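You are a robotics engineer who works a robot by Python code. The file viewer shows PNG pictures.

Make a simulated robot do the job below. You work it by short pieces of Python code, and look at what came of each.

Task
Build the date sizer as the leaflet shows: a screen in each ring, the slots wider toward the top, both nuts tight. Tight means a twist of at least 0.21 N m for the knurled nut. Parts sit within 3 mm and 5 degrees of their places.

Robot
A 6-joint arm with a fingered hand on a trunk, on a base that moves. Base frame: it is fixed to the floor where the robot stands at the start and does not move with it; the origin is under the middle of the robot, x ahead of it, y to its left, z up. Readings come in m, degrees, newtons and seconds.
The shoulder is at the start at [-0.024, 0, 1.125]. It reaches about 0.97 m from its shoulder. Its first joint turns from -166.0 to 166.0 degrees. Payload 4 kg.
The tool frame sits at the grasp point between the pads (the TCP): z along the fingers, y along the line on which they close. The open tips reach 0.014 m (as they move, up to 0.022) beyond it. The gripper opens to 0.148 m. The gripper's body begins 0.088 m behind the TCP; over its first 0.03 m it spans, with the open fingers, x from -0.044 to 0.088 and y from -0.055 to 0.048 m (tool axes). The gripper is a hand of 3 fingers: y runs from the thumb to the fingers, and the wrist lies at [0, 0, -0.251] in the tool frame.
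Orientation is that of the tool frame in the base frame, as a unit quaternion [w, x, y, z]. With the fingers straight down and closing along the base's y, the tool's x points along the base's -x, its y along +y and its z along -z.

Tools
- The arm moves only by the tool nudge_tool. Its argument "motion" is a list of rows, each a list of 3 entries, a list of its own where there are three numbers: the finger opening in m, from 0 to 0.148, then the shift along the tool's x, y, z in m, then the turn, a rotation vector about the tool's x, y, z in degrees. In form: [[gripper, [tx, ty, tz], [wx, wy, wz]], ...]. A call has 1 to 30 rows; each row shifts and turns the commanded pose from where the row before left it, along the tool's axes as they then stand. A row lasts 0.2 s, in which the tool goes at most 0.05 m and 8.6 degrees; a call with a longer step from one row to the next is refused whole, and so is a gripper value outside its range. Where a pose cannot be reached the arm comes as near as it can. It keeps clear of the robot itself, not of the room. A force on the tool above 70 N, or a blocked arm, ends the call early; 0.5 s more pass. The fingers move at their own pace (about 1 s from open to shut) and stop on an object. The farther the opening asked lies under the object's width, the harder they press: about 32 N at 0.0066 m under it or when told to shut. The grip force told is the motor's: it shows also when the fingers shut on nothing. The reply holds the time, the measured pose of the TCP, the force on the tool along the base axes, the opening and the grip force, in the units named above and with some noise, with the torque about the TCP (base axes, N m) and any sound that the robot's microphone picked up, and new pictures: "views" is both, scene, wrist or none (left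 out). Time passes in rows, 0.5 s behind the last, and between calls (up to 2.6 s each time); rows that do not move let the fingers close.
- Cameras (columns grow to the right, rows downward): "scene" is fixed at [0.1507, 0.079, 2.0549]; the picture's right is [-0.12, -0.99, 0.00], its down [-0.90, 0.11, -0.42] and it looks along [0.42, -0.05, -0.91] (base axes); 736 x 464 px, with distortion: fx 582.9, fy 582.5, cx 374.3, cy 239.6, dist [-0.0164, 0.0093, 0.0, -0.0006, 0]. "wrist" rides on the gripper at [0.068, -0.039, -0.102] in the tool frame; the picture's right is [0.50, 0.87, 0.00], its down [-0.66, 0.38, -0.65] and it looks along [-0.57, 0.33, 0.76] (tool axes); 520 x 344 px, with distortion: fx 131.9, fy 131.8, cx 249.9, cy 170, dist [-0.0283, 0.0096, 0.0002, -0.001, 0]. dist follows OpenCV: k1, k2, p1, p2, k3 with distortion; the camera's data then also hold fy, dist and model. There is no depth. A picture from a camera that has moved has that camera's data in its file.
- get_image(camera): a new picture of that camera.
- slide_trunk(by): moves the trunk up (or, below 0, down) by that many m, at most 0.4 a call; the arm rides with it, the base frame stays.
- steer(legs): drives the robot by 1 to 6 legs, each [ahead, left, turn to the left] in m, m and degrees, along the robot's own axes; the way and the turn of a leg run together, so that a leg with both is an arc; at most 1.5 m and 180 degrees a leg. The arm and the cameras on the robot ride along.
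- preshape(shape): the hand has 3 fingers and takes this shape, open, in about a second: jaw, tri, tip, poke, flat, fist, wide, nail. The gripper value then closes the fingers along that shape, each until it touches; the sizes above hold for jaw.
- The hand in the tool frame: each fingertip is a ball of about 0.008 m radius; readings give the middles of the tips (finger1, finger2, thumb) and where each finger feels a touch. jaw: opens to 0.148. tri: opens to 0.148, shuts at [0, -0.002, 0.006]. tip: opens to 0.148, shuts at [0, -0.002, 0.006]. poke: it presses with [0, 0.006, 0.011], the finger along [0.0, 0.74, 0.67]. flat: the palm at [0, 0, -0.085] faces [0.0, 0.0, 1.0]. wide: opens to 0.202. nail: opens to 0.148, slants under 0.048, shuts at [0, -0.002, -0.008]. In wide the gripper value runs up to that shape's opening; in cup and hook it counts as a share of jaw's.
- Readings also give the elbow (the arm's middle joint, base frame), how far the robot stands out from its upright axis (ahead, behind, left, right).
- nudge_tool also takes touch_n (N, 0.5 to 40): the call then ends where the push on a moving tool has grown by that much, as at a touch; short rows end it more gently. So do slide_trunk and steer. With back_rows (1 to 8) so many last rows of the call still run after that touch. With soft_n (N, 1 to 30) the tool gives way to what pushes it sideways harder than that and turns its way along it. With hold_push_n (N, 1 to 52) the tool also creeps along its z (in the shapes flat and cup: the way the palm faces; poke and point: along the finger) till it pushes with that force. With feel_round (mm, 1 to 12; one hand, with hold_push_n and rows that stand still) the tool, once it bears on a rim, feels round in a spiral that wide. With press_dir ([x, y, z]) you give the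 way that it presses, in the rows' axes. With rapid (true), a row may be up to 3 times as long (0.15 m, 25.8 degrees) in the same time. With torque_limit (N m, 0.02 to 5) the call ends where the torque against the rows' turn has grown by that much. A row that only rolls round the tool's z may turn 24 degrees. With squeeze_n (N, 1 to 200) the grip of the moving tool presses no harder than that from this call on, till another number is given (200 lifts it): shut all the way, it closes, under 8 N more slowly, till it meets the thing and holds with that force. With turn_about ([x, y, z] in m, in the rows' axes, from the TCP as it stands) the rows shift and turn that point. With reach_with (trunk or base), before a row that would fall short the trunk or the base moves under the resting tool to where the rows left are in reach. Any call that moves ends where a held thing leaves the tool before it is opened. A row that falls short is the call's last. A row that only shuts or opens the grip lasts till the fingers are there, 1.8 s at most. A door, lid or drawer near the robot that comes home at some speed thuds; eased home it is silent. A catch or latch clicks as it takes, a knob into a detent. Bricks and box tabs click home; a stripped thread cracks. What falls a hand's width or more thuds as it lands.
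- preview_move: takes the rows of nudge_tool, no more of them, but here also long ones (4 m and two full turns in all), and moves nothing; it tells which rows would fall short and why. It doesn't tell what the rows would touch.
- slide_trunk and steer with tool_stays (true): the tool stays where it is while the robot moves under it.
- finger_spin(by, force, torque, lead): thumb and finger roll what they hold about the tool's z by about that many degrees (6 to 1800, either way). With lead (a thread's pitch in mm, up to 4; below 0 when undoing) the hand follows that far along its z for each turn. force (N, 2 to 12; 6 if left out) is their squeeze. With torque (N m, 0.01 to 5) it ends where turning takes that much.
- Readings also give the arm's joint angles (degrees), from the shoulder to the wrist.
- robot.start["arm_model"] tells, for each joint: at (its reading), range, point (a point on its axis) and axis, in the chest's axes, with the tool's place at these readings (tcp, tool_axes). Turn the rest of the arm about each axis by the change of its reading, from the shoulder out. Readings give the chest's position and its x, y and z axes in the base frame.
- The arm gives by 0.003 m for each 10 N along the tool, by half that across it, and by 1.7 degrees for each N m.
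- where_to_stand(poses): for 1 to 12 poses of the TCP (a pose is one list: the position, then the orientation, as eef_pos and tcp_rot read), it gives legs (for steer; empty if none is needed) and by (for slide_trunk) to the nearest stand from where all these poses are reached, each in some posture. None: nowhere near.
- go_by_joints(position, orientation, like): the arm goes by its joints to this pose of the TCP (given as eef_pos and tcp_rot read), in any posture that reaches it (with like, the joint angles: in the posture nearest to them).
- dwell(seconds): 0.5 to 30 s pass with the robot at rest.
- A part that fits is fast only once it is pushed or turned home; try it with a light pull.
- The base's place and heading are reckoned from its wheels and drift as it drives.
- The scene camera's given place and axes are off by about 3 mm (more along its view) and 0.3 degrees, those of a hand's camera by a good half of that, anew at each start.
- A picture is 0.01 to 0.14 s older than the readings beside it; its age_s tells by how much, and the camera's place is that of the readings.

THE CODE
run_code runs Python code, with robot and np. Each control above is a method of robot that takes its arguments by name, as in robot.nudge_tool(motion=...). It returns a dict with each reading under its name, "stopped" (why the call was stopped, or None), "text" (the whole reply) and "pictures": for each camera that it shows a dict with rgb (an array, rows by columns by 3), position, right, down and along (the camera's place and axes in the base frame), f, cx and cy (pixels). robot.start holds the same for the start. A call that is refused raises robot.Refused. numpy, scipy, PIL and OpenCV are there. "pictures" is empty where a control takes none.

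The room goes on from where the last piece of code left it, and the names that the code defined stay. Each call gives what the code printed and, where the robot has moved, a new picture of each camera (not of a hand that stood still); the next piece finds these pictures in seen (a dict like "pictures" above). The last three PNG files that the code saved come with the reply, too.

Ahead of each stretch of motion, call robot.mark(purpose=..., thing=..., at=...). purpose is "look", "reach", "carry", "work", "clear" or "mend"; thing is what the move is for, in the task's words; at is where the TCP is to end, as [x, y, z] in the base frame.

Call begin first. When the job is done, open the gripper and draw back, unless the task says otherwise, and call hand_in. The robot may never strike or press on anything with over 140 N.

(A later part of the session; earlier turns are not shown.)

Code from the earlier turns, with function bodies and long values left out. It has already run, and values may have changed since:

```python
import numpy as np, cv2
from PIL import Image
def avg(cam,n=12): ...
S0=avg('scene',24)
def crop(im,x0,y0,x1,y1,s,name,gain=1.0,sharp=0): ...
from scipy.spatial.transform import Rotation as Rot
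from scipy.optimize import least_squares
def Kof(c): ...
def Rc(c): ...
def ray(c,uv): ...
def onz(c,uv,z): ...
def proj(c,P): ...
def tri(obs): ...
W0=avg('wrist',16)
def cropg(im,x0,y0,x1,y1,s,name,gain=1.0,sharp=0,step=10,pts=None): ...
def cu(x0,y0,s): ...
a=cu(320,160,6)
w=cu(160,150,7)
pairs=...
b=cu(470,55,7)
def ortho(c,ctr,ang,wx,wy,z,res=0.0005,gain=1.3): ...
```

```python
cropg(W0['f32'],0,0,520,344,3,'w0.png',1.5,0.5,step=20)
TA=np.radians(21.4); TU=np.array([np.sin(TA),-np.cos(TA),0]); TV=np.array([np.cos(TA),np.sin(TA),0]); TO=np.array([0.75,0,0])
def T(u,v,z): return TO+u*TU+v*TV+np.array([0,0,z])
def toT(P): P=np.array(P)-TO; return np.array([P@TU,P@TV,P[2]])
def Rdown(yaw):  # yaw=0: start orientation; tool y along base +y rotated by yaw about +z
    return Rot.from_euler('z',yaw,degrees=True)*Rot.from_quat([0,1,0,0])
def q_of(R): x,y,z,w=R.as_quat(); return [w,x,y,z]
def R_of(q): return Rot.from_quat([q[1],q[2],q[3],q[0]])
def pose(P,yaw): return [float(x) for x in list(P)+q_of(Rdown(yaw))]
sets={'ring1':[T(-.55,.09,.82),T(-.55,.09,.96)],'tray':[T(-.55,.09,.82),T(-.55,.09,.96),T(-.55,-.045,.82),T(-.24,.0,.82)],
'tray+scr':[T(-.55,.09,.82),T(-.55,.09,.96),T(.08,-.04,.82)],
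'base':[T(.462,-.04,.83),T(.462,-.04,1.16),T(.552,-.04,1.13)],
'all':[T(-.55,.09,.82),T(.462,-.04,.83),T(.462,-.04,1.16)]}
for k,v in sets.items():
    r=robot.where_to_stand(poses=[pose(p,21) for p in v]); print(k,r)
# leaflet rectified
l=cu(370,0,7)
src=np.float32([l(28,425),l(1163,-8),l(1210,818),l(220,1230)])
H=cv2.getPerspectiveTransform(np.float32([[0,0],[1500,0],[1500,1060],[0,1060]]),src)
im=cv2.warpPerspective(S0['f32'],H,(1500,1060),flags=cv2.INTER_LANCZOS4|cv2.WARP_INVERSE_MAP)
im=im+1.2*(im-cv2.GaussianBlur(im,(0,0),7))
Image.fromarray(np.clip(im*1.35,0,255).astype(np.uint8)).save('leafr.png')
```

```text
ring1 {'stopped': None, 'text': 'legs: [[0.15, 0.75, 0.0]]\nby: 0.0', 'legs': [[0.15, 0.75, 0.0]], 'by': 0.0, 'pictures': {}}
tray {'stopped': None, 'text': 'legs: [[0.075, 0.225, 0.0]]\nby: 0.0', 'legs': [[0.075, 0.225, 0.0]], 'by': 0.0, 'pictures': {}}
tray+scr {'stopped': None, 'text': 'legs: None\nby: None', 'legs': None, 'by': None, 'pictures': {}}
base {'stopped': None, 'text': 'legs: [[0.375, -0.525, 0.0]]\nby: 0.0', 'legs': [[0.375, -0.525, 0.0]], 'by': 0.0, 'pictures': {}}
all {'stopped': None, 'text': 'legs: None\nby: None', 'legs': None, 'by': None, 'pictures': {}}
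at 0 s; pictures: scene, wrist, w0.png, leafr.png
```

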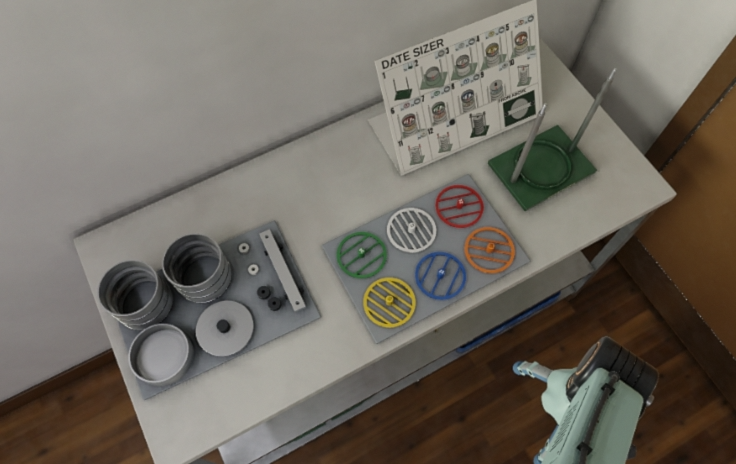

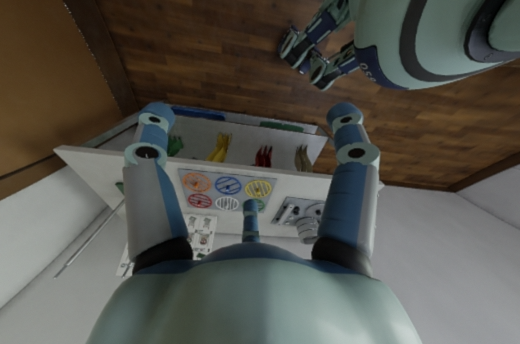

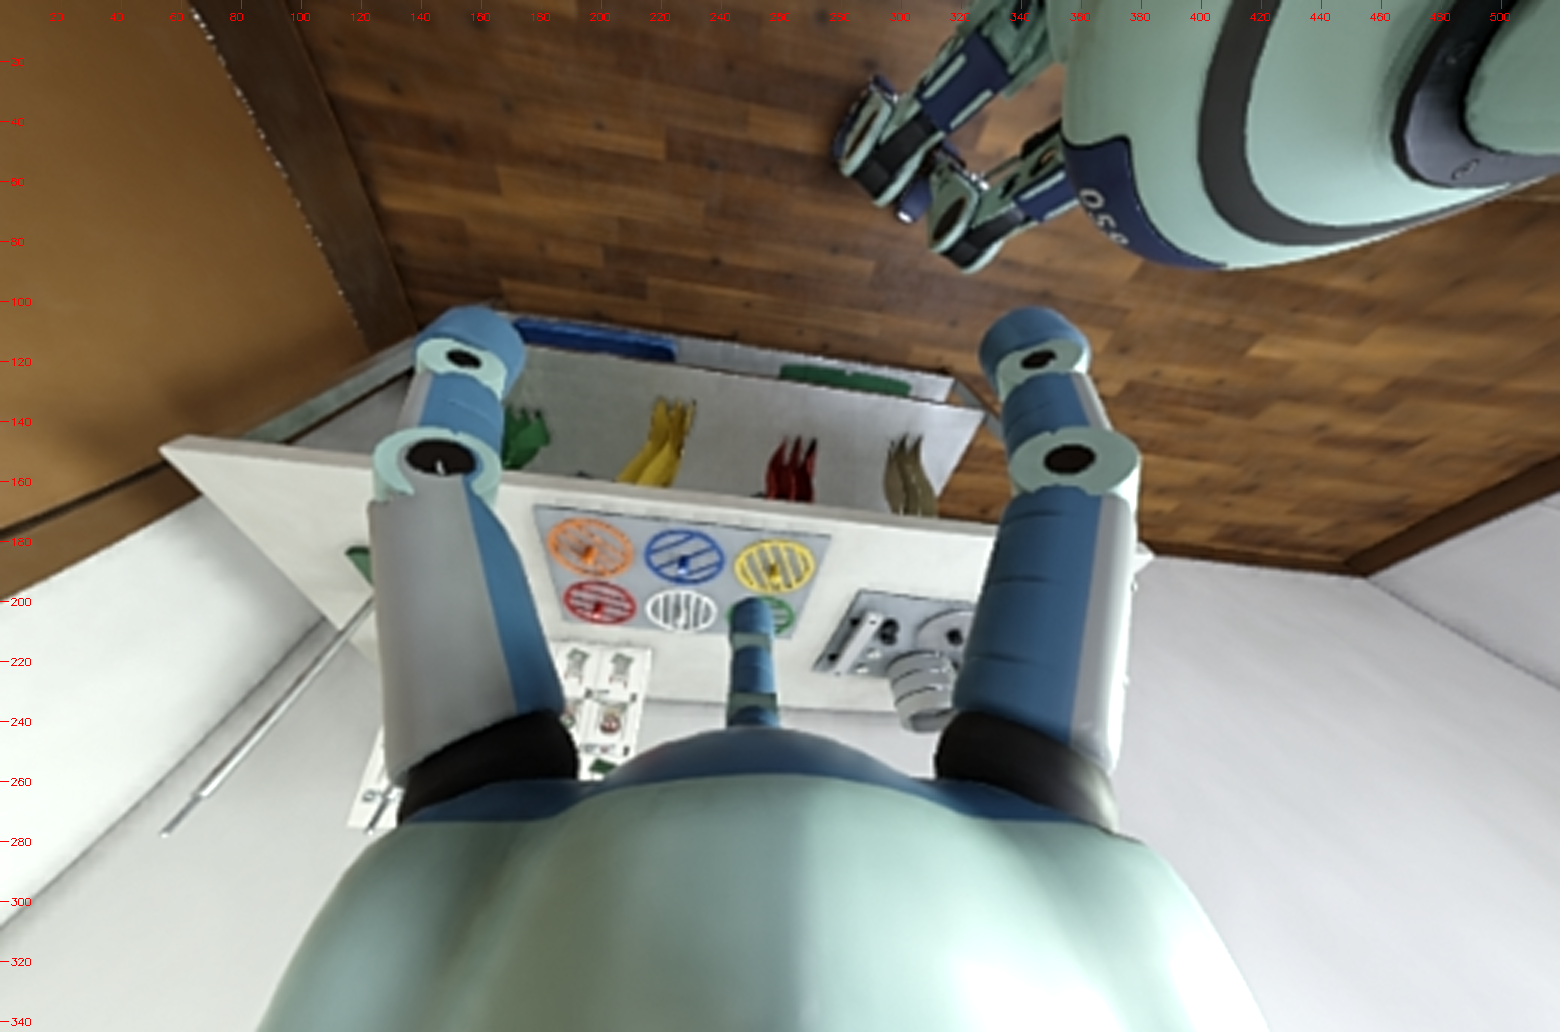

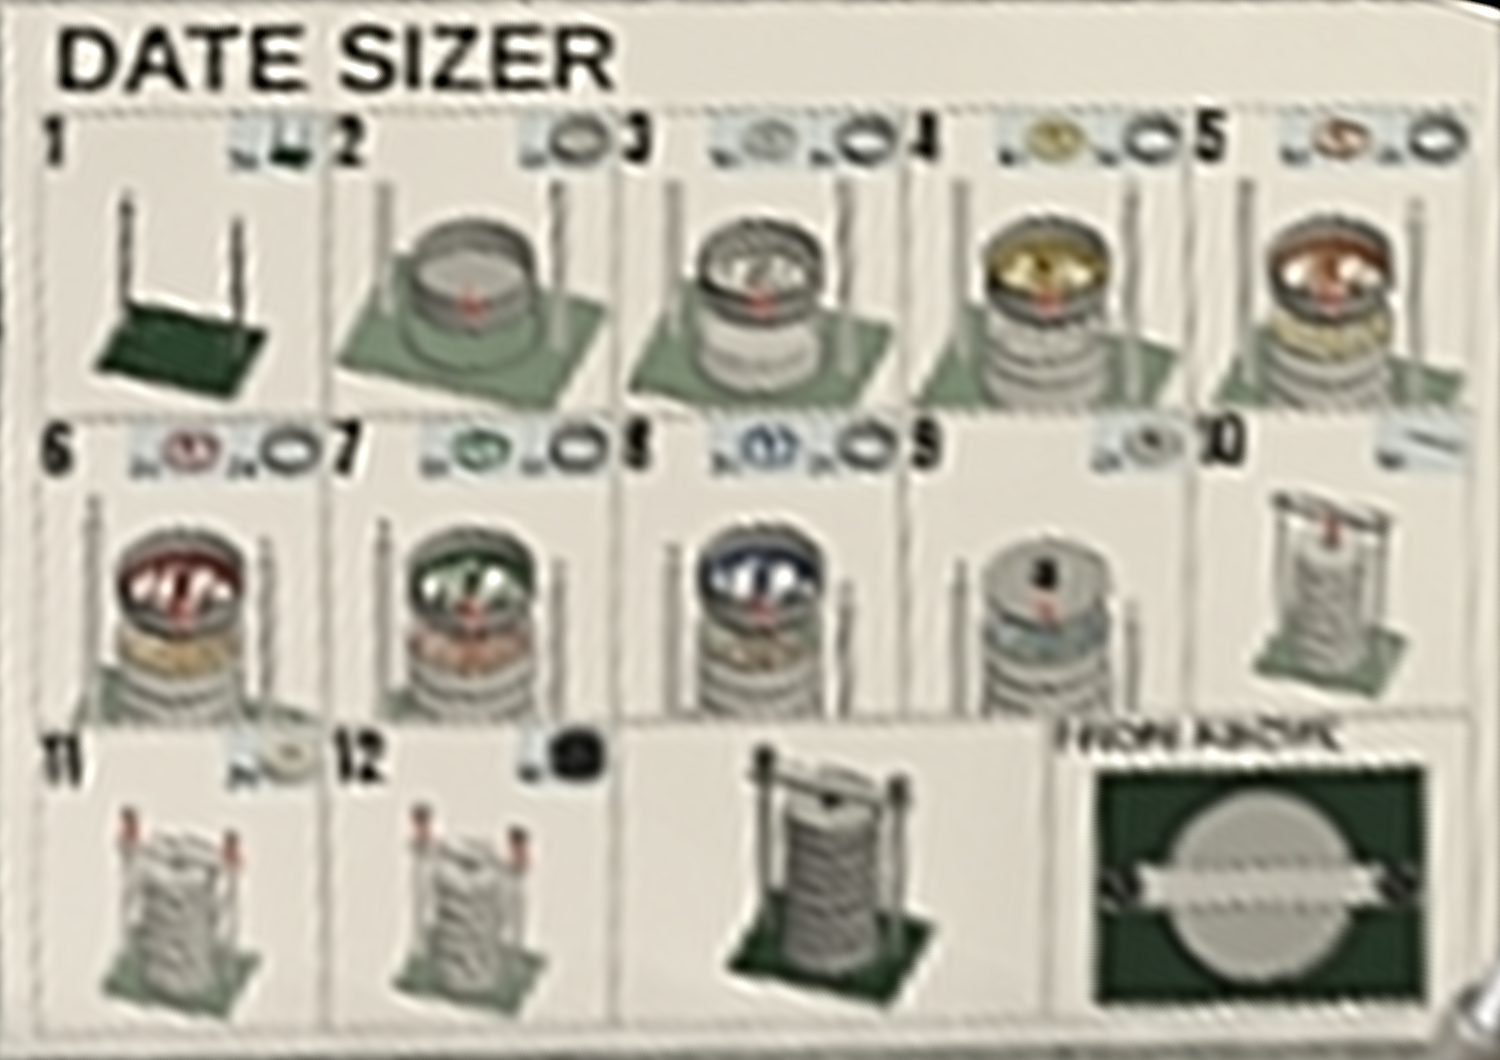

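```python
st=robot.start
Rt=R_of(st['tcp_rot']); Pt=np.array(st['eef_pos'])
w3=cu(0,0,3)
def toolray(c,uv,Rt=Rt,Pt=Pt): return Rt.inv().apply(np.array(c['position'])-Pt), Rt.inv().apply(ray(c,uv)[0])
for name,ang,pts in [('left',270,[(463,358),(441,458),(470,308),(480,740)]),('right',30,[(1039,359),(1070,459),(1032,310),(1025,740)])]:
    e=np.array([np.cos(np.radians(ang)),np.sin(np.radians(ang)),0]); n=np.array([-e[1],e[0],0])
    for p_ in pts:
        o,d=toolray(W0,w3(*p_))
        for off in (0,0.009):
            s=np.sign(o@n)*off; t=(s-o@n)/(d@n); X=o+t*d; print(name,p_,off,'r %.4f z %.4f'%(X@e,X[2]))
print('feet',onz(W0,w3(880,205),0.0),onz(W0,w3(965,270),0.0),onz(W0,w3(835,150),0.0))
for p_ in [(1063,150),(1100,220),(1230,268),(1400,245)]:
    print(p_,[onz(W0,w3(*p_),z).round(3) for z in (0.7,0.8,0.9)])
cropg(S0['f32'],500,325,680,464,7,'hand.png',1.5,1)
# circle fit
def fitcirc(c,pts,z=None,r=None,init=(0.6,0.5,0.9,0.065)):
    pts=np.array(pts,float)
    def f(x):
        zz=z if z is not None else x[2]; rr=r if r is not None else x[3]
        P=onz(c,pts,zz); return np.r_[(np.hypot(P[:,0]-x[0],P[:,1]-x[1])-rr)*1000,1e-3*(x[2]-init[2]),1e-3*(x[3]-init[3])]
    s=least_squares(f,init); x=s.x.copy()
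    if z is not None:x[2]=z
    if r is not None:x[3]=r
    return x.round(4),round(float(np.sqrt(np.mean(s.fun**2))),2)
t_=cu(90,215,6)
lid=[t_(*p) for p in [(635,720),(700,565),(820,513),(940,560),(982,660),(930,780),(790,848),(680,810)]]
pan=[t_(*p) for p in [(230,860),(290,720),(440,648),(560,705),(596,800),(540,930),(380,1008),(270,960)]]
r1=[t_(*p) for p in [(53,480),(110,340),(245,273),(370,320),(410,410),(350,535),(205,606),(95,570)]]
r2=[t_(*p) for p in [(432,300),(490,170),(625,112),(745,155),(790,245),(730,370),(590,433),(475,390)]]
for z in (0.80,0.805,0.81): print('lid',fitcirc(S0,lid,z=z))
for n,pp in dict(pan=pan,r1=r1,r2=r2).items():
    for rr in (0.064,0.065,0.066): x,e=fitcirc(S0,pp,r=rr); print(n,x,e,toT(x[:3]).round(4))
```

```text
left (463, 358) 0 r 0.0873 z 0.0003
left (463, 358) 0.009 r 0.0812 z -0.0132
left (441, 458) 0 r 0.0730 z -0.0359
left (441, 458) 0.009 r 0.0688 z -0.0446
left (470, 308) 0 r 0.0987 z 0.0265
left (470, 308) 0.009 r 0.0911 z 0.0096
left (480, 740) 0 r 0.0435 z -0.0826
left (480, 740) 0.009 r 0.0432 z -0.0852
right (1039, 359) 0 r 0.0865 z 0.0014
right (1039, 359) 0.009 r 0.0804 z -0.0120
right (1070, 459) 0 r 0.0731 z -0.0361
right (1070, 459) 0.009 r 0.0687 z -0.0447
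right (1032, 310) 0 r 0.0979 z 0.0273
right (1032, 310) 0.009 r 0.0902 z 0.0106
right (1025, 740) 0 r 0.0423 z -0.0825
right (1025, 740) 0.009 r 0.0418 z -0.0851
feet [0.07978146 0.03093427 0.        ] [0.06965644 0.32009406 0.        ] [ 0.05535    -0.12512417  0.        ]
(1063, 150) [array([ 0.025, -0.022,  0.7  ]), array([ 0.058, -0.072,  0.8  ]), array([ 0.091, -0.121,  0.9  ])]
(1100, 220) [array([0.037, 0.062, 0.7  ]), array([ 0.068, -0.004,  0.8  ]), array([ 0.099, -0.07 ,  0.9  ])]
(1230, 268) [array([-0.01,  0.23,  0.7 ]), array([0.03, 0.13, 0.8 ]), array([0.07 , 0.031, 0.9  ])]
(1400, 245) [array([-0.102,  0.357,  0.7  ]), array([-0.043,  0.232,  0.8  ]), array([0.015, 0.107, 0.9  ])]
lid (array([0.5546, 0.364 , 0.8   , 0.0637]), 0.68)
lid (array([0.553 , 0.3629, 0.805 , 0.0634]), 0.68)
lid (array([0.5514, 0.3617, 0.81  , 0.0632]), 0.68)
pan [0.2128 0.0944 2.0549 0.064 ] 0.0 [-0.2839 -0.4657  2.0549]
pan [0.2138 0.0946 2.0549 0.065 ] 0.0 [-0.2837 -0.4647  2.0549]
pan [0.2148 0.0949 2.0549 0.066 ] 0.0 [-0.2836 -0.4637  2.0549]
r1 [0.6536 0.5586 0.8569 0.064 ] 0.69 [-0.5553  0.1141  0.8569]
r1 [0.6614 0.5661 0.8382 0.065 ] 0.7 [-0.5594  0.1241  0.8382]
r1 [0.6693 0.5736 0.8195 0.066 ] 0.71 [-0.5635  0.1342  0.8195]
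r2 [0.1075 0.1262 2.0549 0.064 ] 0.0 [-0.3519 -0.5522  2.0549]
r2 [0.1068 0.127  2.0549 0.065 ] 0.0 [-0.3529 -0.5525  2.0549]
r2 [0.1061 0.1277 2.0549 0.066 ] 0.0 [-0.3538 -0.5529  2.0549]
at 0 s; pictures: hand.png
```

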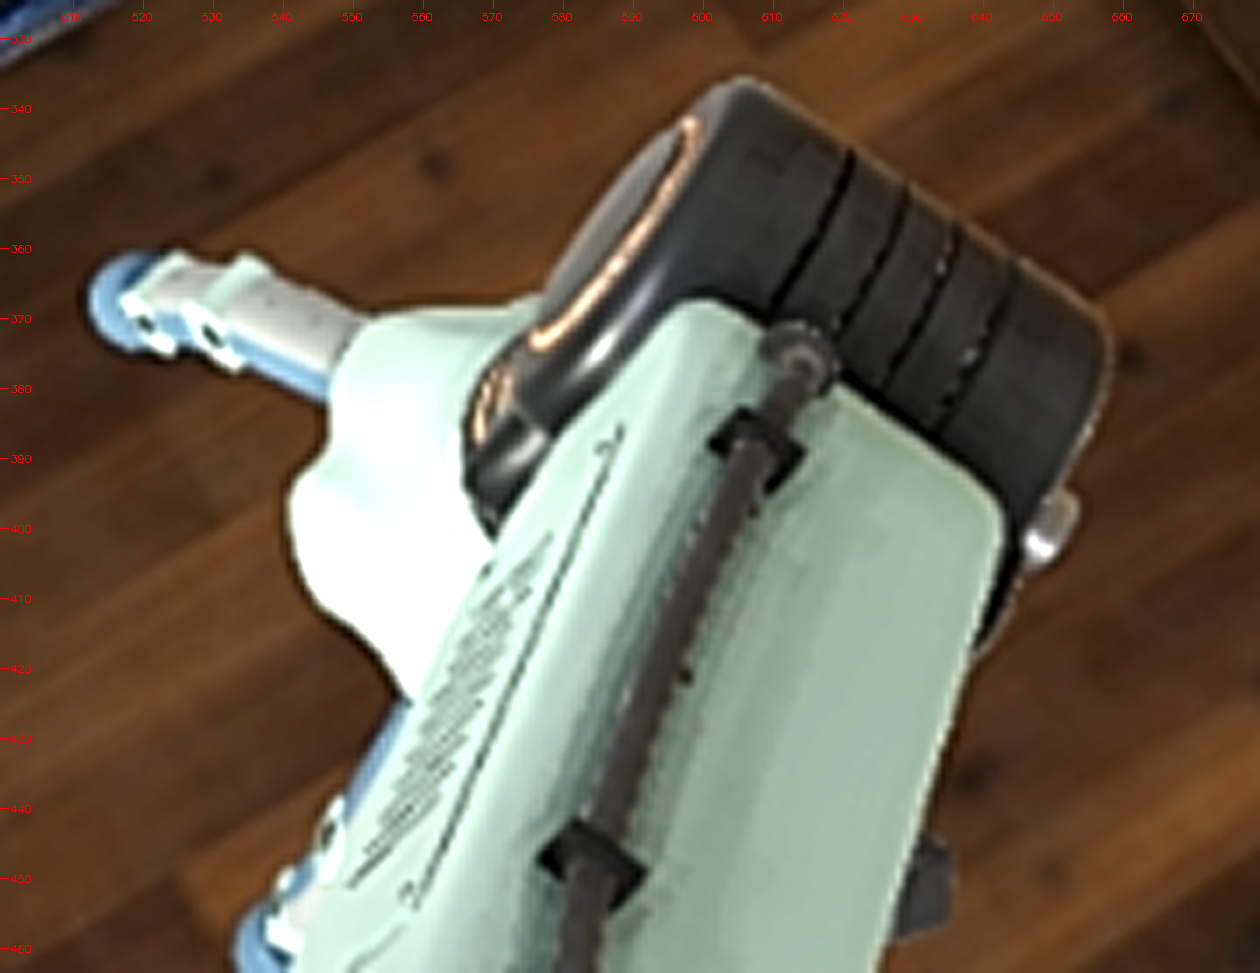

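```python
from scipy.ndimage import map_coordinates, gaussian_filter1d
def circ(x,y,z,r,ang): a=np.radians(ang); return np.c_[x+r*np.cos(a),y+r*np.sin(a),np.full(len(a),z)]
def overlay(c,box,s,curves,name,gain=1.5,sharp=0.7):
    x0,y0,x1,y1=box; src=c['f32'] if 'f32' in c else c['rgb']
    a=crop(src,x0,y0,x1,y1,s,name,gain,sharp).copy()
    cols=[(255,0,255),(0,255,255),(255,255,0),(255,60,0),(0,255,0)]
    for i,P in enumerate(curves):
        for u,v in np.atleast_2d(proj(c,P)):
            if np.isfinite(u) and abs(u)<3000 and abs(v)<3000: cv2.circle(a,(int(round((u-x0+.5)*s-.5)),int(round((v-y0+.5)*s-.5))),1,cols[i%5],-1)
    Image.fromarray(a).save(name)
# joints of stack 2 and 1 as picked in the enlarged picture
j2a=[t_(*p) for p in [(560,453),(620,463),(700,440),(770,380),(803,315)]]
j2b=[t_(*p) for p in [(590,490),(650,495),(720,470),(790,410),(822,350)]]
j2c=[t_(*p) for p in [(620,518),(680,525),(740,508),(815,445),(843,380)]]
j1a=[t_(*p) for p in [(180,625),(240,630),(320,608),(390,550),(430,470)]]
j1b=[t_(*p) for p in [(230,655),(280,658),(350,632),(420,575),(455,505)]]
j1c=[t_(*p) for p in [(240,682),(300,688)]]
def f(x):
    x1,y1,x2,y2,r,ztop,p=x; res=[]
    for pts,(cx,cy),k in [(r1,(x1,y1),0),(j1a,(x1,y1),1),(j1b,(x1,y1),2),(j1c,(x1,y1),3),(r2,(x2,y2),0),(j2a,(x2,y2),1),(j2b,(x2,y2),2),(j2c,(x2,y2),3)]:
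        P=onz(S0,np.array(pts),ztop-k*p); res+=list((np.hypot(P[:,0]-cx,P[:,1]-cy)-r-(0.0007 if k==0 else 0))*1000)
    res.append((ztop-3*p-0.799)*1000)
    return res
s=least_squares(f,[.63,.54,.68,.40,.062,.9,.035]); print(s.x.round(4),np.std(s.fun),toT([*s.x[:2],0]),toT([*s.x[2:4],0]))
RS=s.x
for z in (0.825,0.83,0.835,0.84): x,e=fitcirc(S0,pan,z=z); print('pan',x,e,toT(x[:3]).round(4))
print('pan bottom',fitcirc(S0,[t_(*p) for p in [(430,1025),(500,1000),(580,925),(622,830)]]+[t_(375,1020)],z=0.793,r=0.061))
A=np.arange(0,360,6)
overlay(S0,(90,215,330,405),6,[circ(RS[0],RS[1],RS[5]-k*RS[6],RS[4],A) for k in range(4)]+[circ(RS[2],RS[3],RS[5]-k*RS[6],RS[4],A) for k in range(4)],'ov.png')
```

```text
[0.6369 0.5439 0.6837 0.4096 0.0616 0.8976 0.0329] 1.2399742182673126 [-0.54769786  0.09314125  0.        ] [-0.40558107  0.08777215  0.        ]
pan [0.5097 0.4991 0.825  0.0642] 0.66 [-0.5524 -0.0416  0.825 ]
pan [0.5082 0.4974 0.83   0.064 ] 0.65 [-0.5513 -0.0436  0.83  ]
pan [0.5067 0.4956 0.835  0.0637] 0.65 [-0.5502 -0.0457  0.835 ]
pan [0.5053 0.4939 0.84   0.0635] 0.65 [-0.5491 -0.0476  0.84  ]
pan bottom (array([0.5069, 0.4978, 0.793 , 0.061 ]), 1.61)
at 0 s; pictures: ov.png
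```

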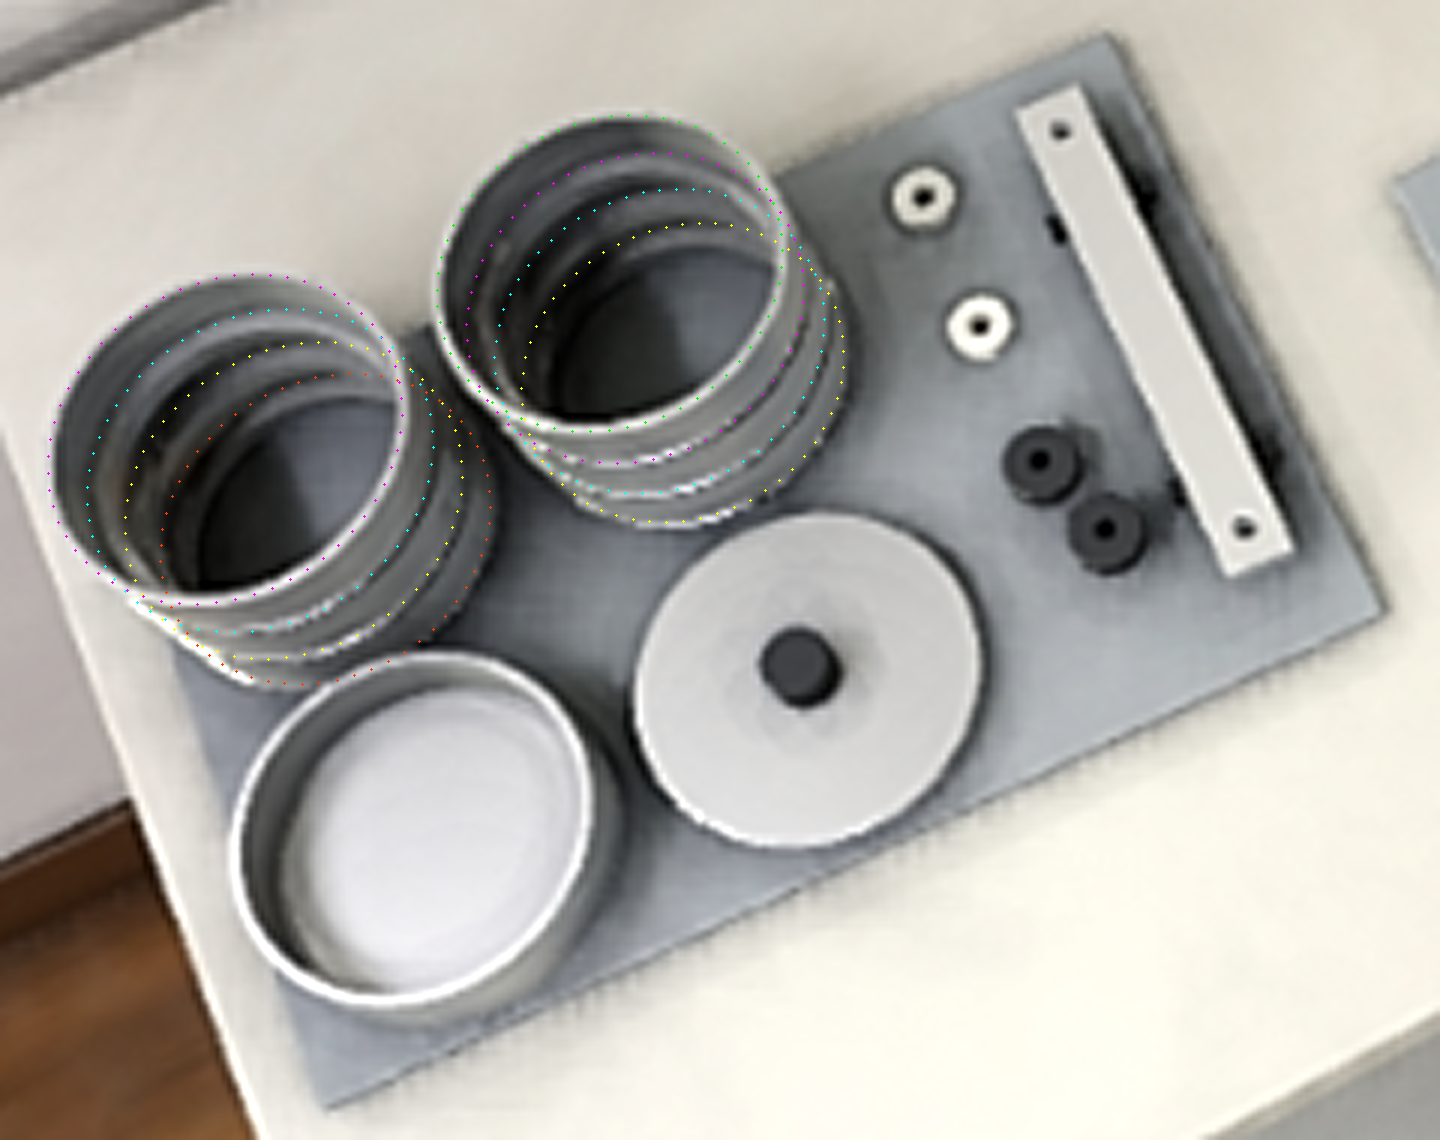

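```python
LAST={'r':robot.start}
def upd(r,show=True):
    if 'eef_pos' in r: LAST['r']=r
    if show: brief(r)
    return r
def curP(): return np.array(LAST['r']['eef_pos'],float)
def curR(): return R_of(LAST['r']['tcp_rot'])
def phi_of(R):
    y=R.apply([0,1,0]); return (np.degrees(np.arctan2(-y[0],y[1]))-21.4+30+235)%360-235
def Rphi(phi): return Rdown(phi-30+21.4)
def brief(r):
    R=R_of(r['tcp_rot']); z=R.apply([0,0,1])
    print('t %.1f'%r['time'],'stop',r['stopped'],'| T',toT(r['eef_pos']).round(4),'phi %.1f'%phi_of(R),'tilt',np.degrees([z@TU,z@TV]).round(2),'F',r['contact_force'],'M',r['moment'],'gap',r['finger_gap'],'grip',r['grasp_force'])
    for k,v in r.items():
        if k not in ('stopped','text','time','eef_pos','tcp_rot','contact_force','moment','finger_gap','grasp_force','shape','fingertips','joint angles','elbow','trunk travel left (down, up)','robot x, y, heading','stands out','chest position','chest axes','pictures','arm_model'): print('   ',k,v)
def drive_to(u,v,head=21.4,**kw):
    x,y,h=LAST['r']['robot x, y, heading']; d=T(u,v,0)[:2]-np.array([x,y]); th=np.radians(head-h); a=np.radians(h)+th/2
    k=1 if abs(th)<1e-6 else np.sin(th/2)/(th/2)
    leg=[float((d[0]*np.cos(a)+d[1]*np.sin(a))/k),float((-d[0]*np.sin(a)+d[1]*np.cos(a))/k),float(head-h)]
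    r=upd(robot.steer(legs=[leg],**kw)); x,y,h=r['robot x, y, heading']; print('leg',np.round(leg,3),'robot T',toT([x,y,0]).round(4),h,'out',r['stands out']); return r
robot.mark(purpose='reach',thing='pan',at=[float(x) for x in T(-0.55,-0.046,0.826)])
r=drive_to(-0.22,-0.54)
print(r['text'])
print({k:v for k,v in r['pictures']['scene'].items() if k!='rgb'})
```

```text
t 1.9 stop None | T [ 0.0116 -0.2831  1.0993] phi 29.0 tilt [-0.11  0.02] F [-0.3, -0.4, 0.0] M [-0.02, -0.02, 0.03] gap 0.148 grip 0.1
leg [ 0.168 -0.023 21.4  ] robot T [-0.2214 -0.536   0.    ] 20.6 out [0.342, 0.277, 0.335, 0.32]
time: 1.9
eef_pos: [0.4907, -0.1141, 1.0993]
tcp_rot: [0.0, -0.177, 0.984, 0.001]
contact_force: [-0.3, -0.4, 0.0]
moment: [-0.02, -0.02, 0.03]
finger_gap: 0.148
grasp_force: 0.1
shape: jaw
fingertips: [[0.0716, 0.0423, 0.0056], [-0.0708, 0.0409, 0.0061], [0.0001, -0.0816, 0.0062]]
joint angles: [42.4, -3.9, 0.0, 119.8, 6.0, 58.7, -135.3]
elbow: [0.2009, 0.0144, 1.497]
trunk travel left (down, up): [-0.275, 0.042]
robot x, y, heading: [0.1702, 0.0106, 20.6]
stands out: [0.342, 0.277, 0.335, 0.32]
chest position: [0.1187, -0.01, 1.1305]
chest axes: [[0.9286, 0.3465, -0.1328], [-0.3496, 0.9369, 0.0001], [0.1245, 0.0463, 0.9911]]
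{'position': array([0.1507, 0.079 , 2.0549]), 'right': array([-0.1249, -0.9922,  0.    ]), 'down': array([-0.9006,  0.1134, -0.4197]), 'along': array([ 0.4164, -0.0524, -0.9077]), 'f': 582.9, 'cx': 374.3, 'cy': 239.6, 'fy': 582.5, 'dist': array([-0.0164,  0.0093,  0.    , -0.0006,  0.    ]), 'model': 'radial', 'age_s': 0.084}
at 2 s; pictures: scene, wrist
```

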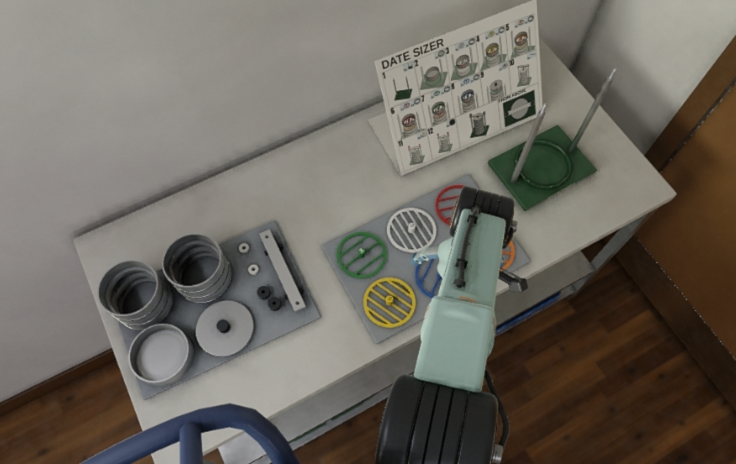

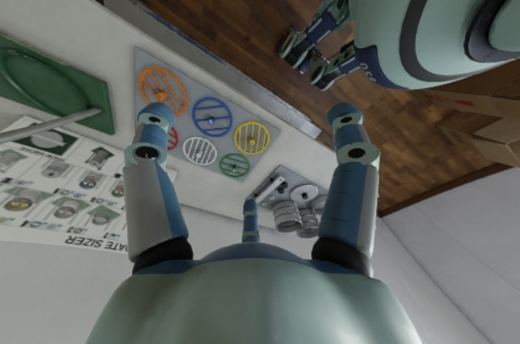

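```python
from scipy.spatial.transform import Slerp
W1=avg('wrist',10); ST1=LAST['r']
def mkrows(wps,grip=None,vmax=0.045,wmax=7.5,acc=0.015,blend=0.06,P0=None,R0=None,g0=None,vend=None):
    """wps: list of (P, R|phi|None, grip|None). Rounded corners, ramped speed."""
    P0=curP() if P0 is None else P0; R0=curR() if R0 is None else R0
    g0=(grip if grip is not None else GR['g']) if g0 is None else g0
    Ps=[np.array(P0,float)];Rs=[R0];Gs=[g0]
    for w in wps:
        w=list(w)+[None]*(3-len(w))
        Ps.append(np.array(w[0],float)); Rs.append(Rs[-1] if w[1] is None else (w[1] if isinstance(w[1],Rot) else Rphi(w[1]))); Gs.append(Gs[-1] if w[2] is None else w[2])
    n=len(Ps); L=[max(np.linalg.norm(Ps[i+1]-Ps[i]),np.degrees((Rs[i].inv()*Rs[i+1]).magnitude())*vmax/wmax,1e-6) for i in range(n-1)]
    S=np.r_[0,np.cumsum(L)]; sl=Slerp(S,Rot.concatenate(Rs)); Ps=np.array(Ps)
    lin=lambda s:np.array([np.interp(s,S,Ps[:,k]) for k in range(3)])
    def pos(s):
        for i in range(1,n-1):
            b=min(blend,0.5*L[i-1],0.5*L[i])
            if abs(s-S[i])<b:
                t=(s-S[i]+b)/(2*b); return (1-t)**2*lin(S[i]-b)+2*t*(1-t)*Ps[i]+t*t*lin(S[i]+b)
        return lin(s)
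    tot=S[-1]; N=1
    ve=acc if vend is None else vend
    while True:
        v=np.array([min(vmax,acc*(i+1),ve+acc*(N-1-i)) for i in range(N)])
        if v.sum()>=tot-1e-9: break
        N+=1
    ss=np.cumsum(v)*tot/v.sum(); rows=[];Pp=Ps[0];Rp=R0;tr=[]
    for s in ss:
        s=min(s,tot); P=pos(s); R=sl(s); g=float(np.clip(np.interp(s,S,Gs),0,0.148))
        rows.append([round(g,4),[float(x) for x in Rp.inv().apply(P-Pp)],[float(x) for x in (Rp.inv()*R).as_rotvec(degrees=True)]]); Pp,Rp=P,R; tr.append(P)
    return rows
GR={'g':0.148}
def go(wps,grip=None,still=0,vmax=0.045,wmax=7.5,acc=0.015,blend=0.06,vend=None,**kw):
    rows=mkrows(wps,grip,vmax,wmax,acc,blend,vend=vend); rows+= [[rows[-1][0],[0,0,0],[0,0,0]]]*still
    while rows:
        part,rows=rows[:30],rows[30:]
        r=upd(robot.nudge_tool(motion=part,**kw)); GR['g']=part[-1][0]
        if r['stopped']: break
    return r
def prev(wps,**kw):
    rows=mkrows(wps,**kw); print(len(rows),robot.preview_move(motion=rows[:30])['text'])
def mark(p,t,P): robot.mark(purpose=p,thing=t,at=[round(float(x),4) for x in P])
prev([(T(-0.3,-0.1,1.03),-10),(T(-0.55,-0.05,0.94),-45),(T(-0.55,-0.046,0.82),-45)])
Image.fromarray(np.rot90(np.clip(cv2.resize(W1['f32'][30:260,0:200],None,fx=6,fy=6,interpolation=cv2.INTER_CUBIC)*1.4,0,255).astype(np.uint8),2).copy()).save('w1.png')
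```

```text
19 every row is in reach
fingertips at the last pose, as now bent (base frame): [[0.497, 0.575, 0.813], [0.581, 0.461, 0.813], [0.44, 0.445, 0.813]]
at 2 s; pictures: scene, wrist, w1.png
```

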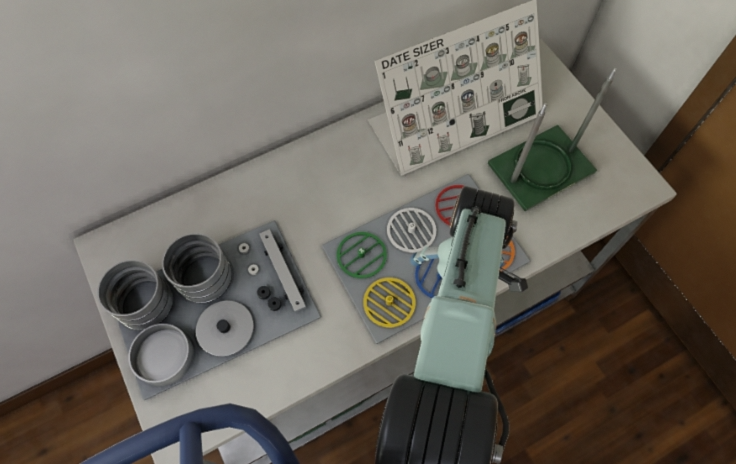

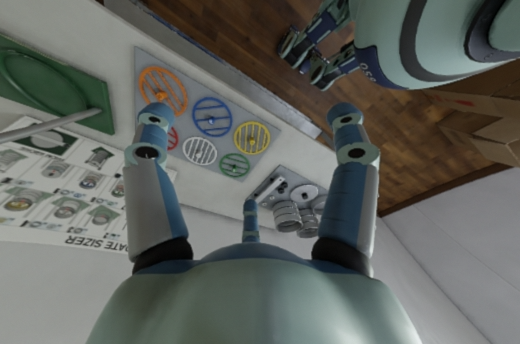

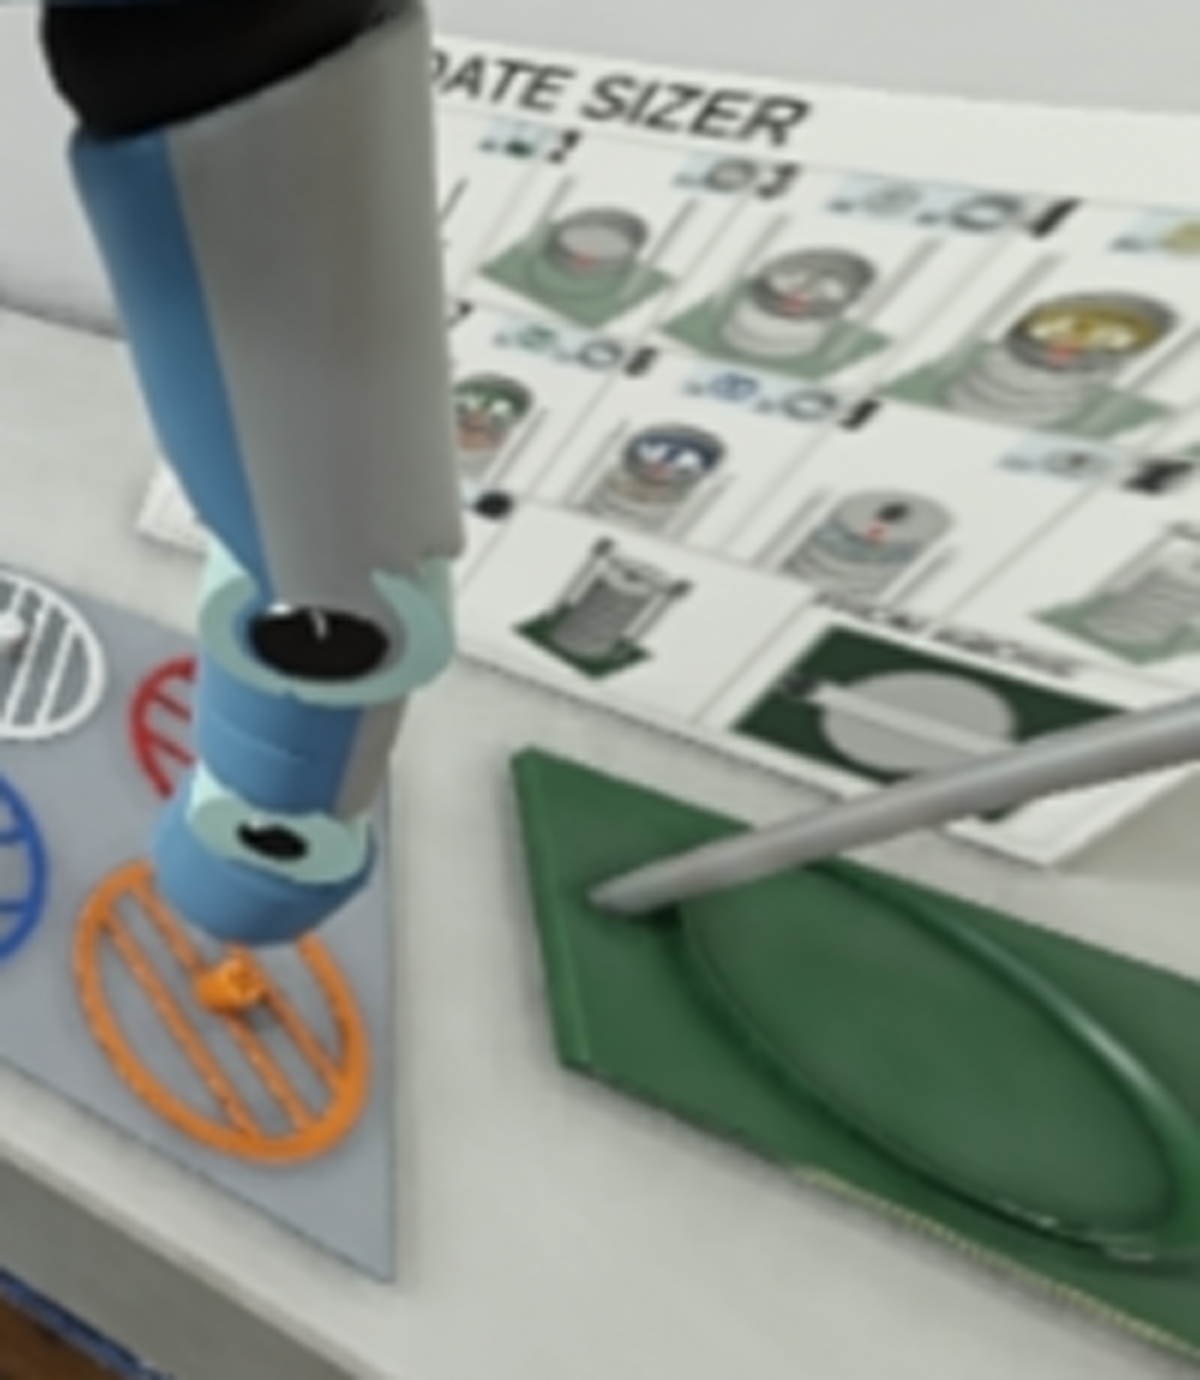

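```python
mark('reach','pan',T(-0.55,-0.046,0.826))
r=go([(T(-0.47,-0.11,0.97),-40),(T(-0.55,-0.048,0.90),-45)],blend=0.08)
print(r['joint angles'],r['chest position'],r['robot x, y, heading'])
W2=avg('wrist',6); ST2=r
A=np.arange(0,360,5)
def Tc(u,v,z,r,A=A): P=T(u,v,z); return circ(P[0],P[1],z,r,A)
overlay(W2,(100,40,420,270),4,[Tc(-.550,-.046,.835,.063),Tc(-.548,.093,.898,.062),Tc(-.4056,.088,.898,.062),circ(.553,.363,.805,.063,A)],'ov.png',1.3)
```

```text
t 5.6 stop None | T [-0.552  -0.0502  0.8974] phi -44.6 tilt [ 0.23 -0.26] F [-0.3, 0.8, -0.6] M [0.03, 0.02, -0.02] gap 0.148 grip 0.1
    joints allow a turn about the tool's z of [150.0, -190.0]
[-34.2, 45.0, 0.0, 76.6, -5.5, 52.6, 21.0] [0.1184, -0.0099, 1.1304] [0.1706, 0.0106, 20.6]
at 6 s; pictures: scene, wrist, ov.png
```

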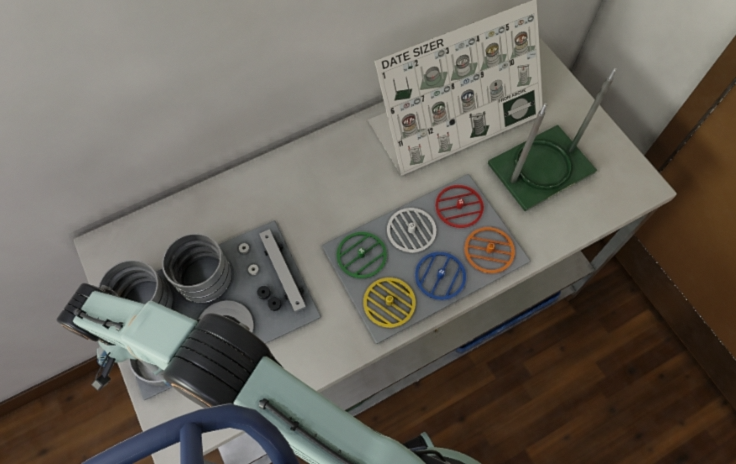

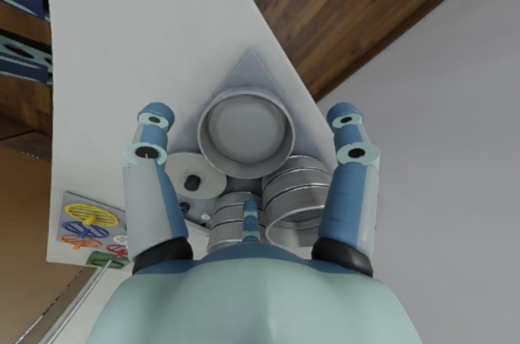

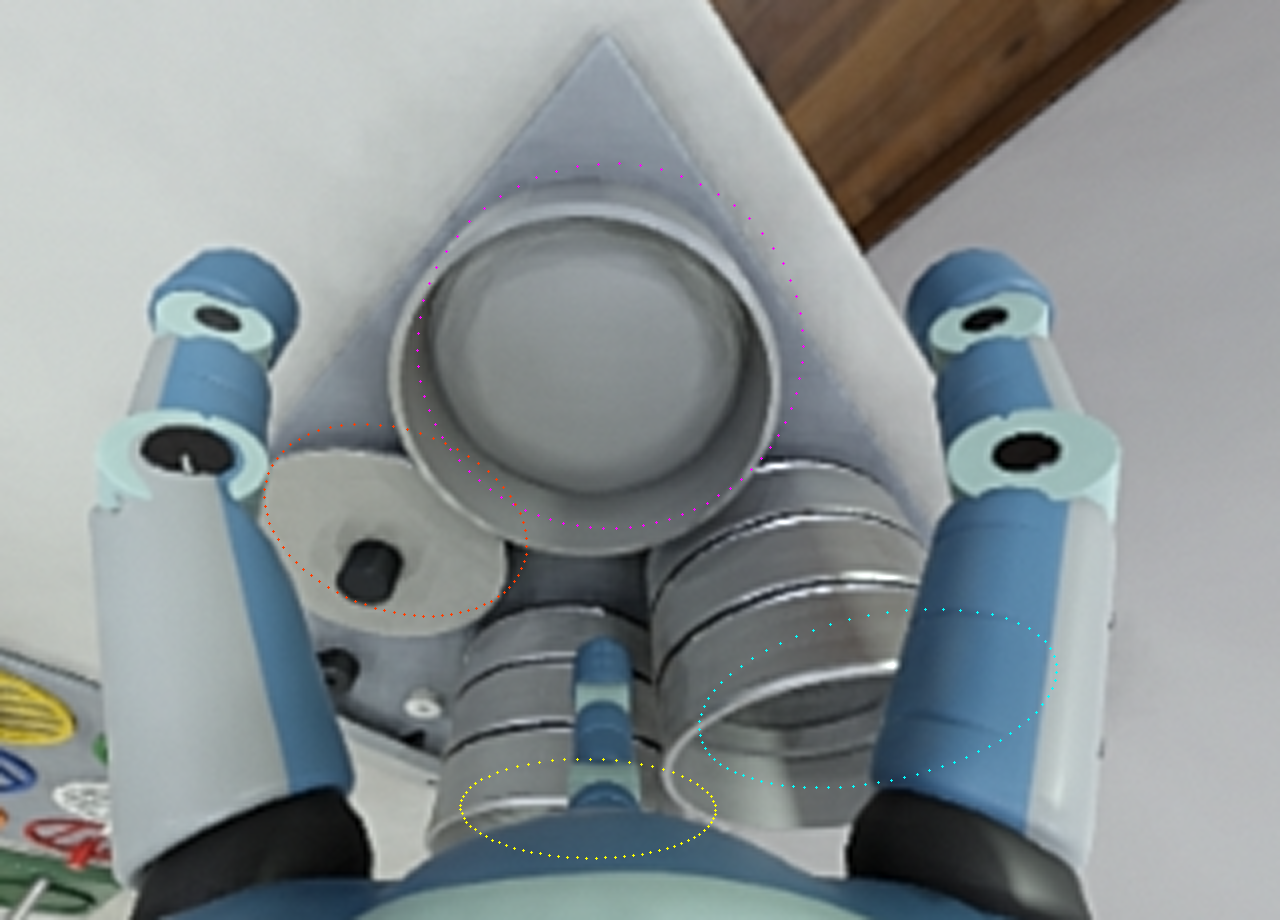

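```python
w4=cu(100,40,4)
panW=[w4(*p) for p in [(388,380),(430,270),(500,218),(585,200),(670,217),(745,280),(780,385),(752,475),(680,535),(590,556),(490,532),(415,465)]]
s1top=[w4(*p) for p in [(663,780),(680,742),(740,700),(820,670),(895,659),(690,820)]]
s1a=[w4(*p) for p in [(670,650),(720,612),(800,588),(870,580),(915,582)]]
s1b=[w4(*p) for p in [(660,585),(700,548),(770,518),(830,512),(890,527)]]
s1c=[w4(*p) for p in [(760,467),(810,463),(860,479)]]
s2top=[w4(*p) for p in [(440,830),(480,808),(560,797)]]
s2a=[w4(*p) for p in [(450,748),(490,730),(560,721),(655,745)]]
s2b=[w4(*p) for p in [(460,690),(500,667),(560,656)]]
s2c=[w4(*p) for p in [(480,630),(530,611),(600,608)]]
cornerW=w4(605,32); cornerS=t_(328,1108)
def cres(c,pts,x,y,z,r):
    pts=np.array(pts); a=np.arange(0,360,0.5); uv=proj(c,circ(x,y,z,r,a))
    P=onz(c,pts,z); ang=np.degrees(np.arctan2(P[:,1]-y,P[:,0]-x))
    d=np.linalg.norm(pts[:,None]-uv[None],axis=2); i=d.argmin(1); t=uv[(i+1)%len(a)]-uv[i-1]; t/=np.linalg.norm(t,axis=1,keepdims=True)
    e=pts-uv[i]; return e[:,0]*t[:,1]-e[:,1]*t[:,0]
def f(x):
    x1,y1,x2,y2,r,ztop,p,px,py,pz,dx,dy,zt=x; res=[]
    for pts,(cx,cy),k in [(r1,(x1,y1),0),(j1a,(x1,y1),1),(j1b,(x1,y1),2),(j1c,(x1,y1),3),(r2,(x2,y2),0),(j2a,(x2,y2),1),(j2b,(x2,y2),2),(j2c,(x2,y2),3)]:
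        res+=list(cres(S0,pts,cx,cy,ztop-k*p,r))
    res+=list(cres(S0,pan,px,py,pz,r+0.0005))
    for pts,(cx,cy),k in [(s1top,(x1,y1),0),(s1a,(x1,y1),1),(s1b,(x1,y1),2),(s1c,(x1,y1),3),(s2top,(x2,y2),0),(s2a,(x2,y2),1),(s2b,(x2,y2),2),(s2c,(x2,y2),3)]:
        res+=list(cres(W2,pts,cx+dx,cy+dy,ztop-k*p,r))
    res+=list(cres(W2,panW,px+dx,py+dy,pz,r))
    C=onz(S0,cornerS,zt)+[dx,dy,0]; res+=list(proj(W2,C)-cornerW)
    return res
s=least_squares(f,[.63,.54,.68,.40,.062,.91,.037,.507,.496,.835,0.005,0,0.793],x_scale=0.001); x=s.x
print(x.round(4),np.std(s.fun)); print('s1',toT([*x[:2],0]),'s2',toT([*x[2:4],0]),'pan',toT(x[7:10]),'drift',x[10:12]@TU[:2],x[10:12]@TV[:2])
dx,dy=x[10:12]
overlay(W2,(100,40,420,270),4,[circ(x[7]+dx,x[8]+dy,x[9],x[4],A)]+[circ(x[0]+dx,x[1]+dy,x[5]-k*x[6],x[4],A) for k in range(4)]+[circ(x[2]+dx,x[3]+dy,x[5]-k*x[6],x[4],A) for k in range(4)],'ov.png',1.3)
FIT=x
```

```text
[ 0.6311  0.5366  0.6765  0.4054  0.0619  0.9144  0.0327  0.5049  0.4934
  0.8464  0.0033 -0.0078  0.7938] 0.730214396823587
s1 [-0.54299357  0.08505821  0.        ] s2 [-0.40425831  0.0794549   0.        ] pan [-0.54877425 -0.04813428  0.84641546] drift 0.008443124240510535 0.000271882888689729
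at 6 s; pictures: ov.png
```

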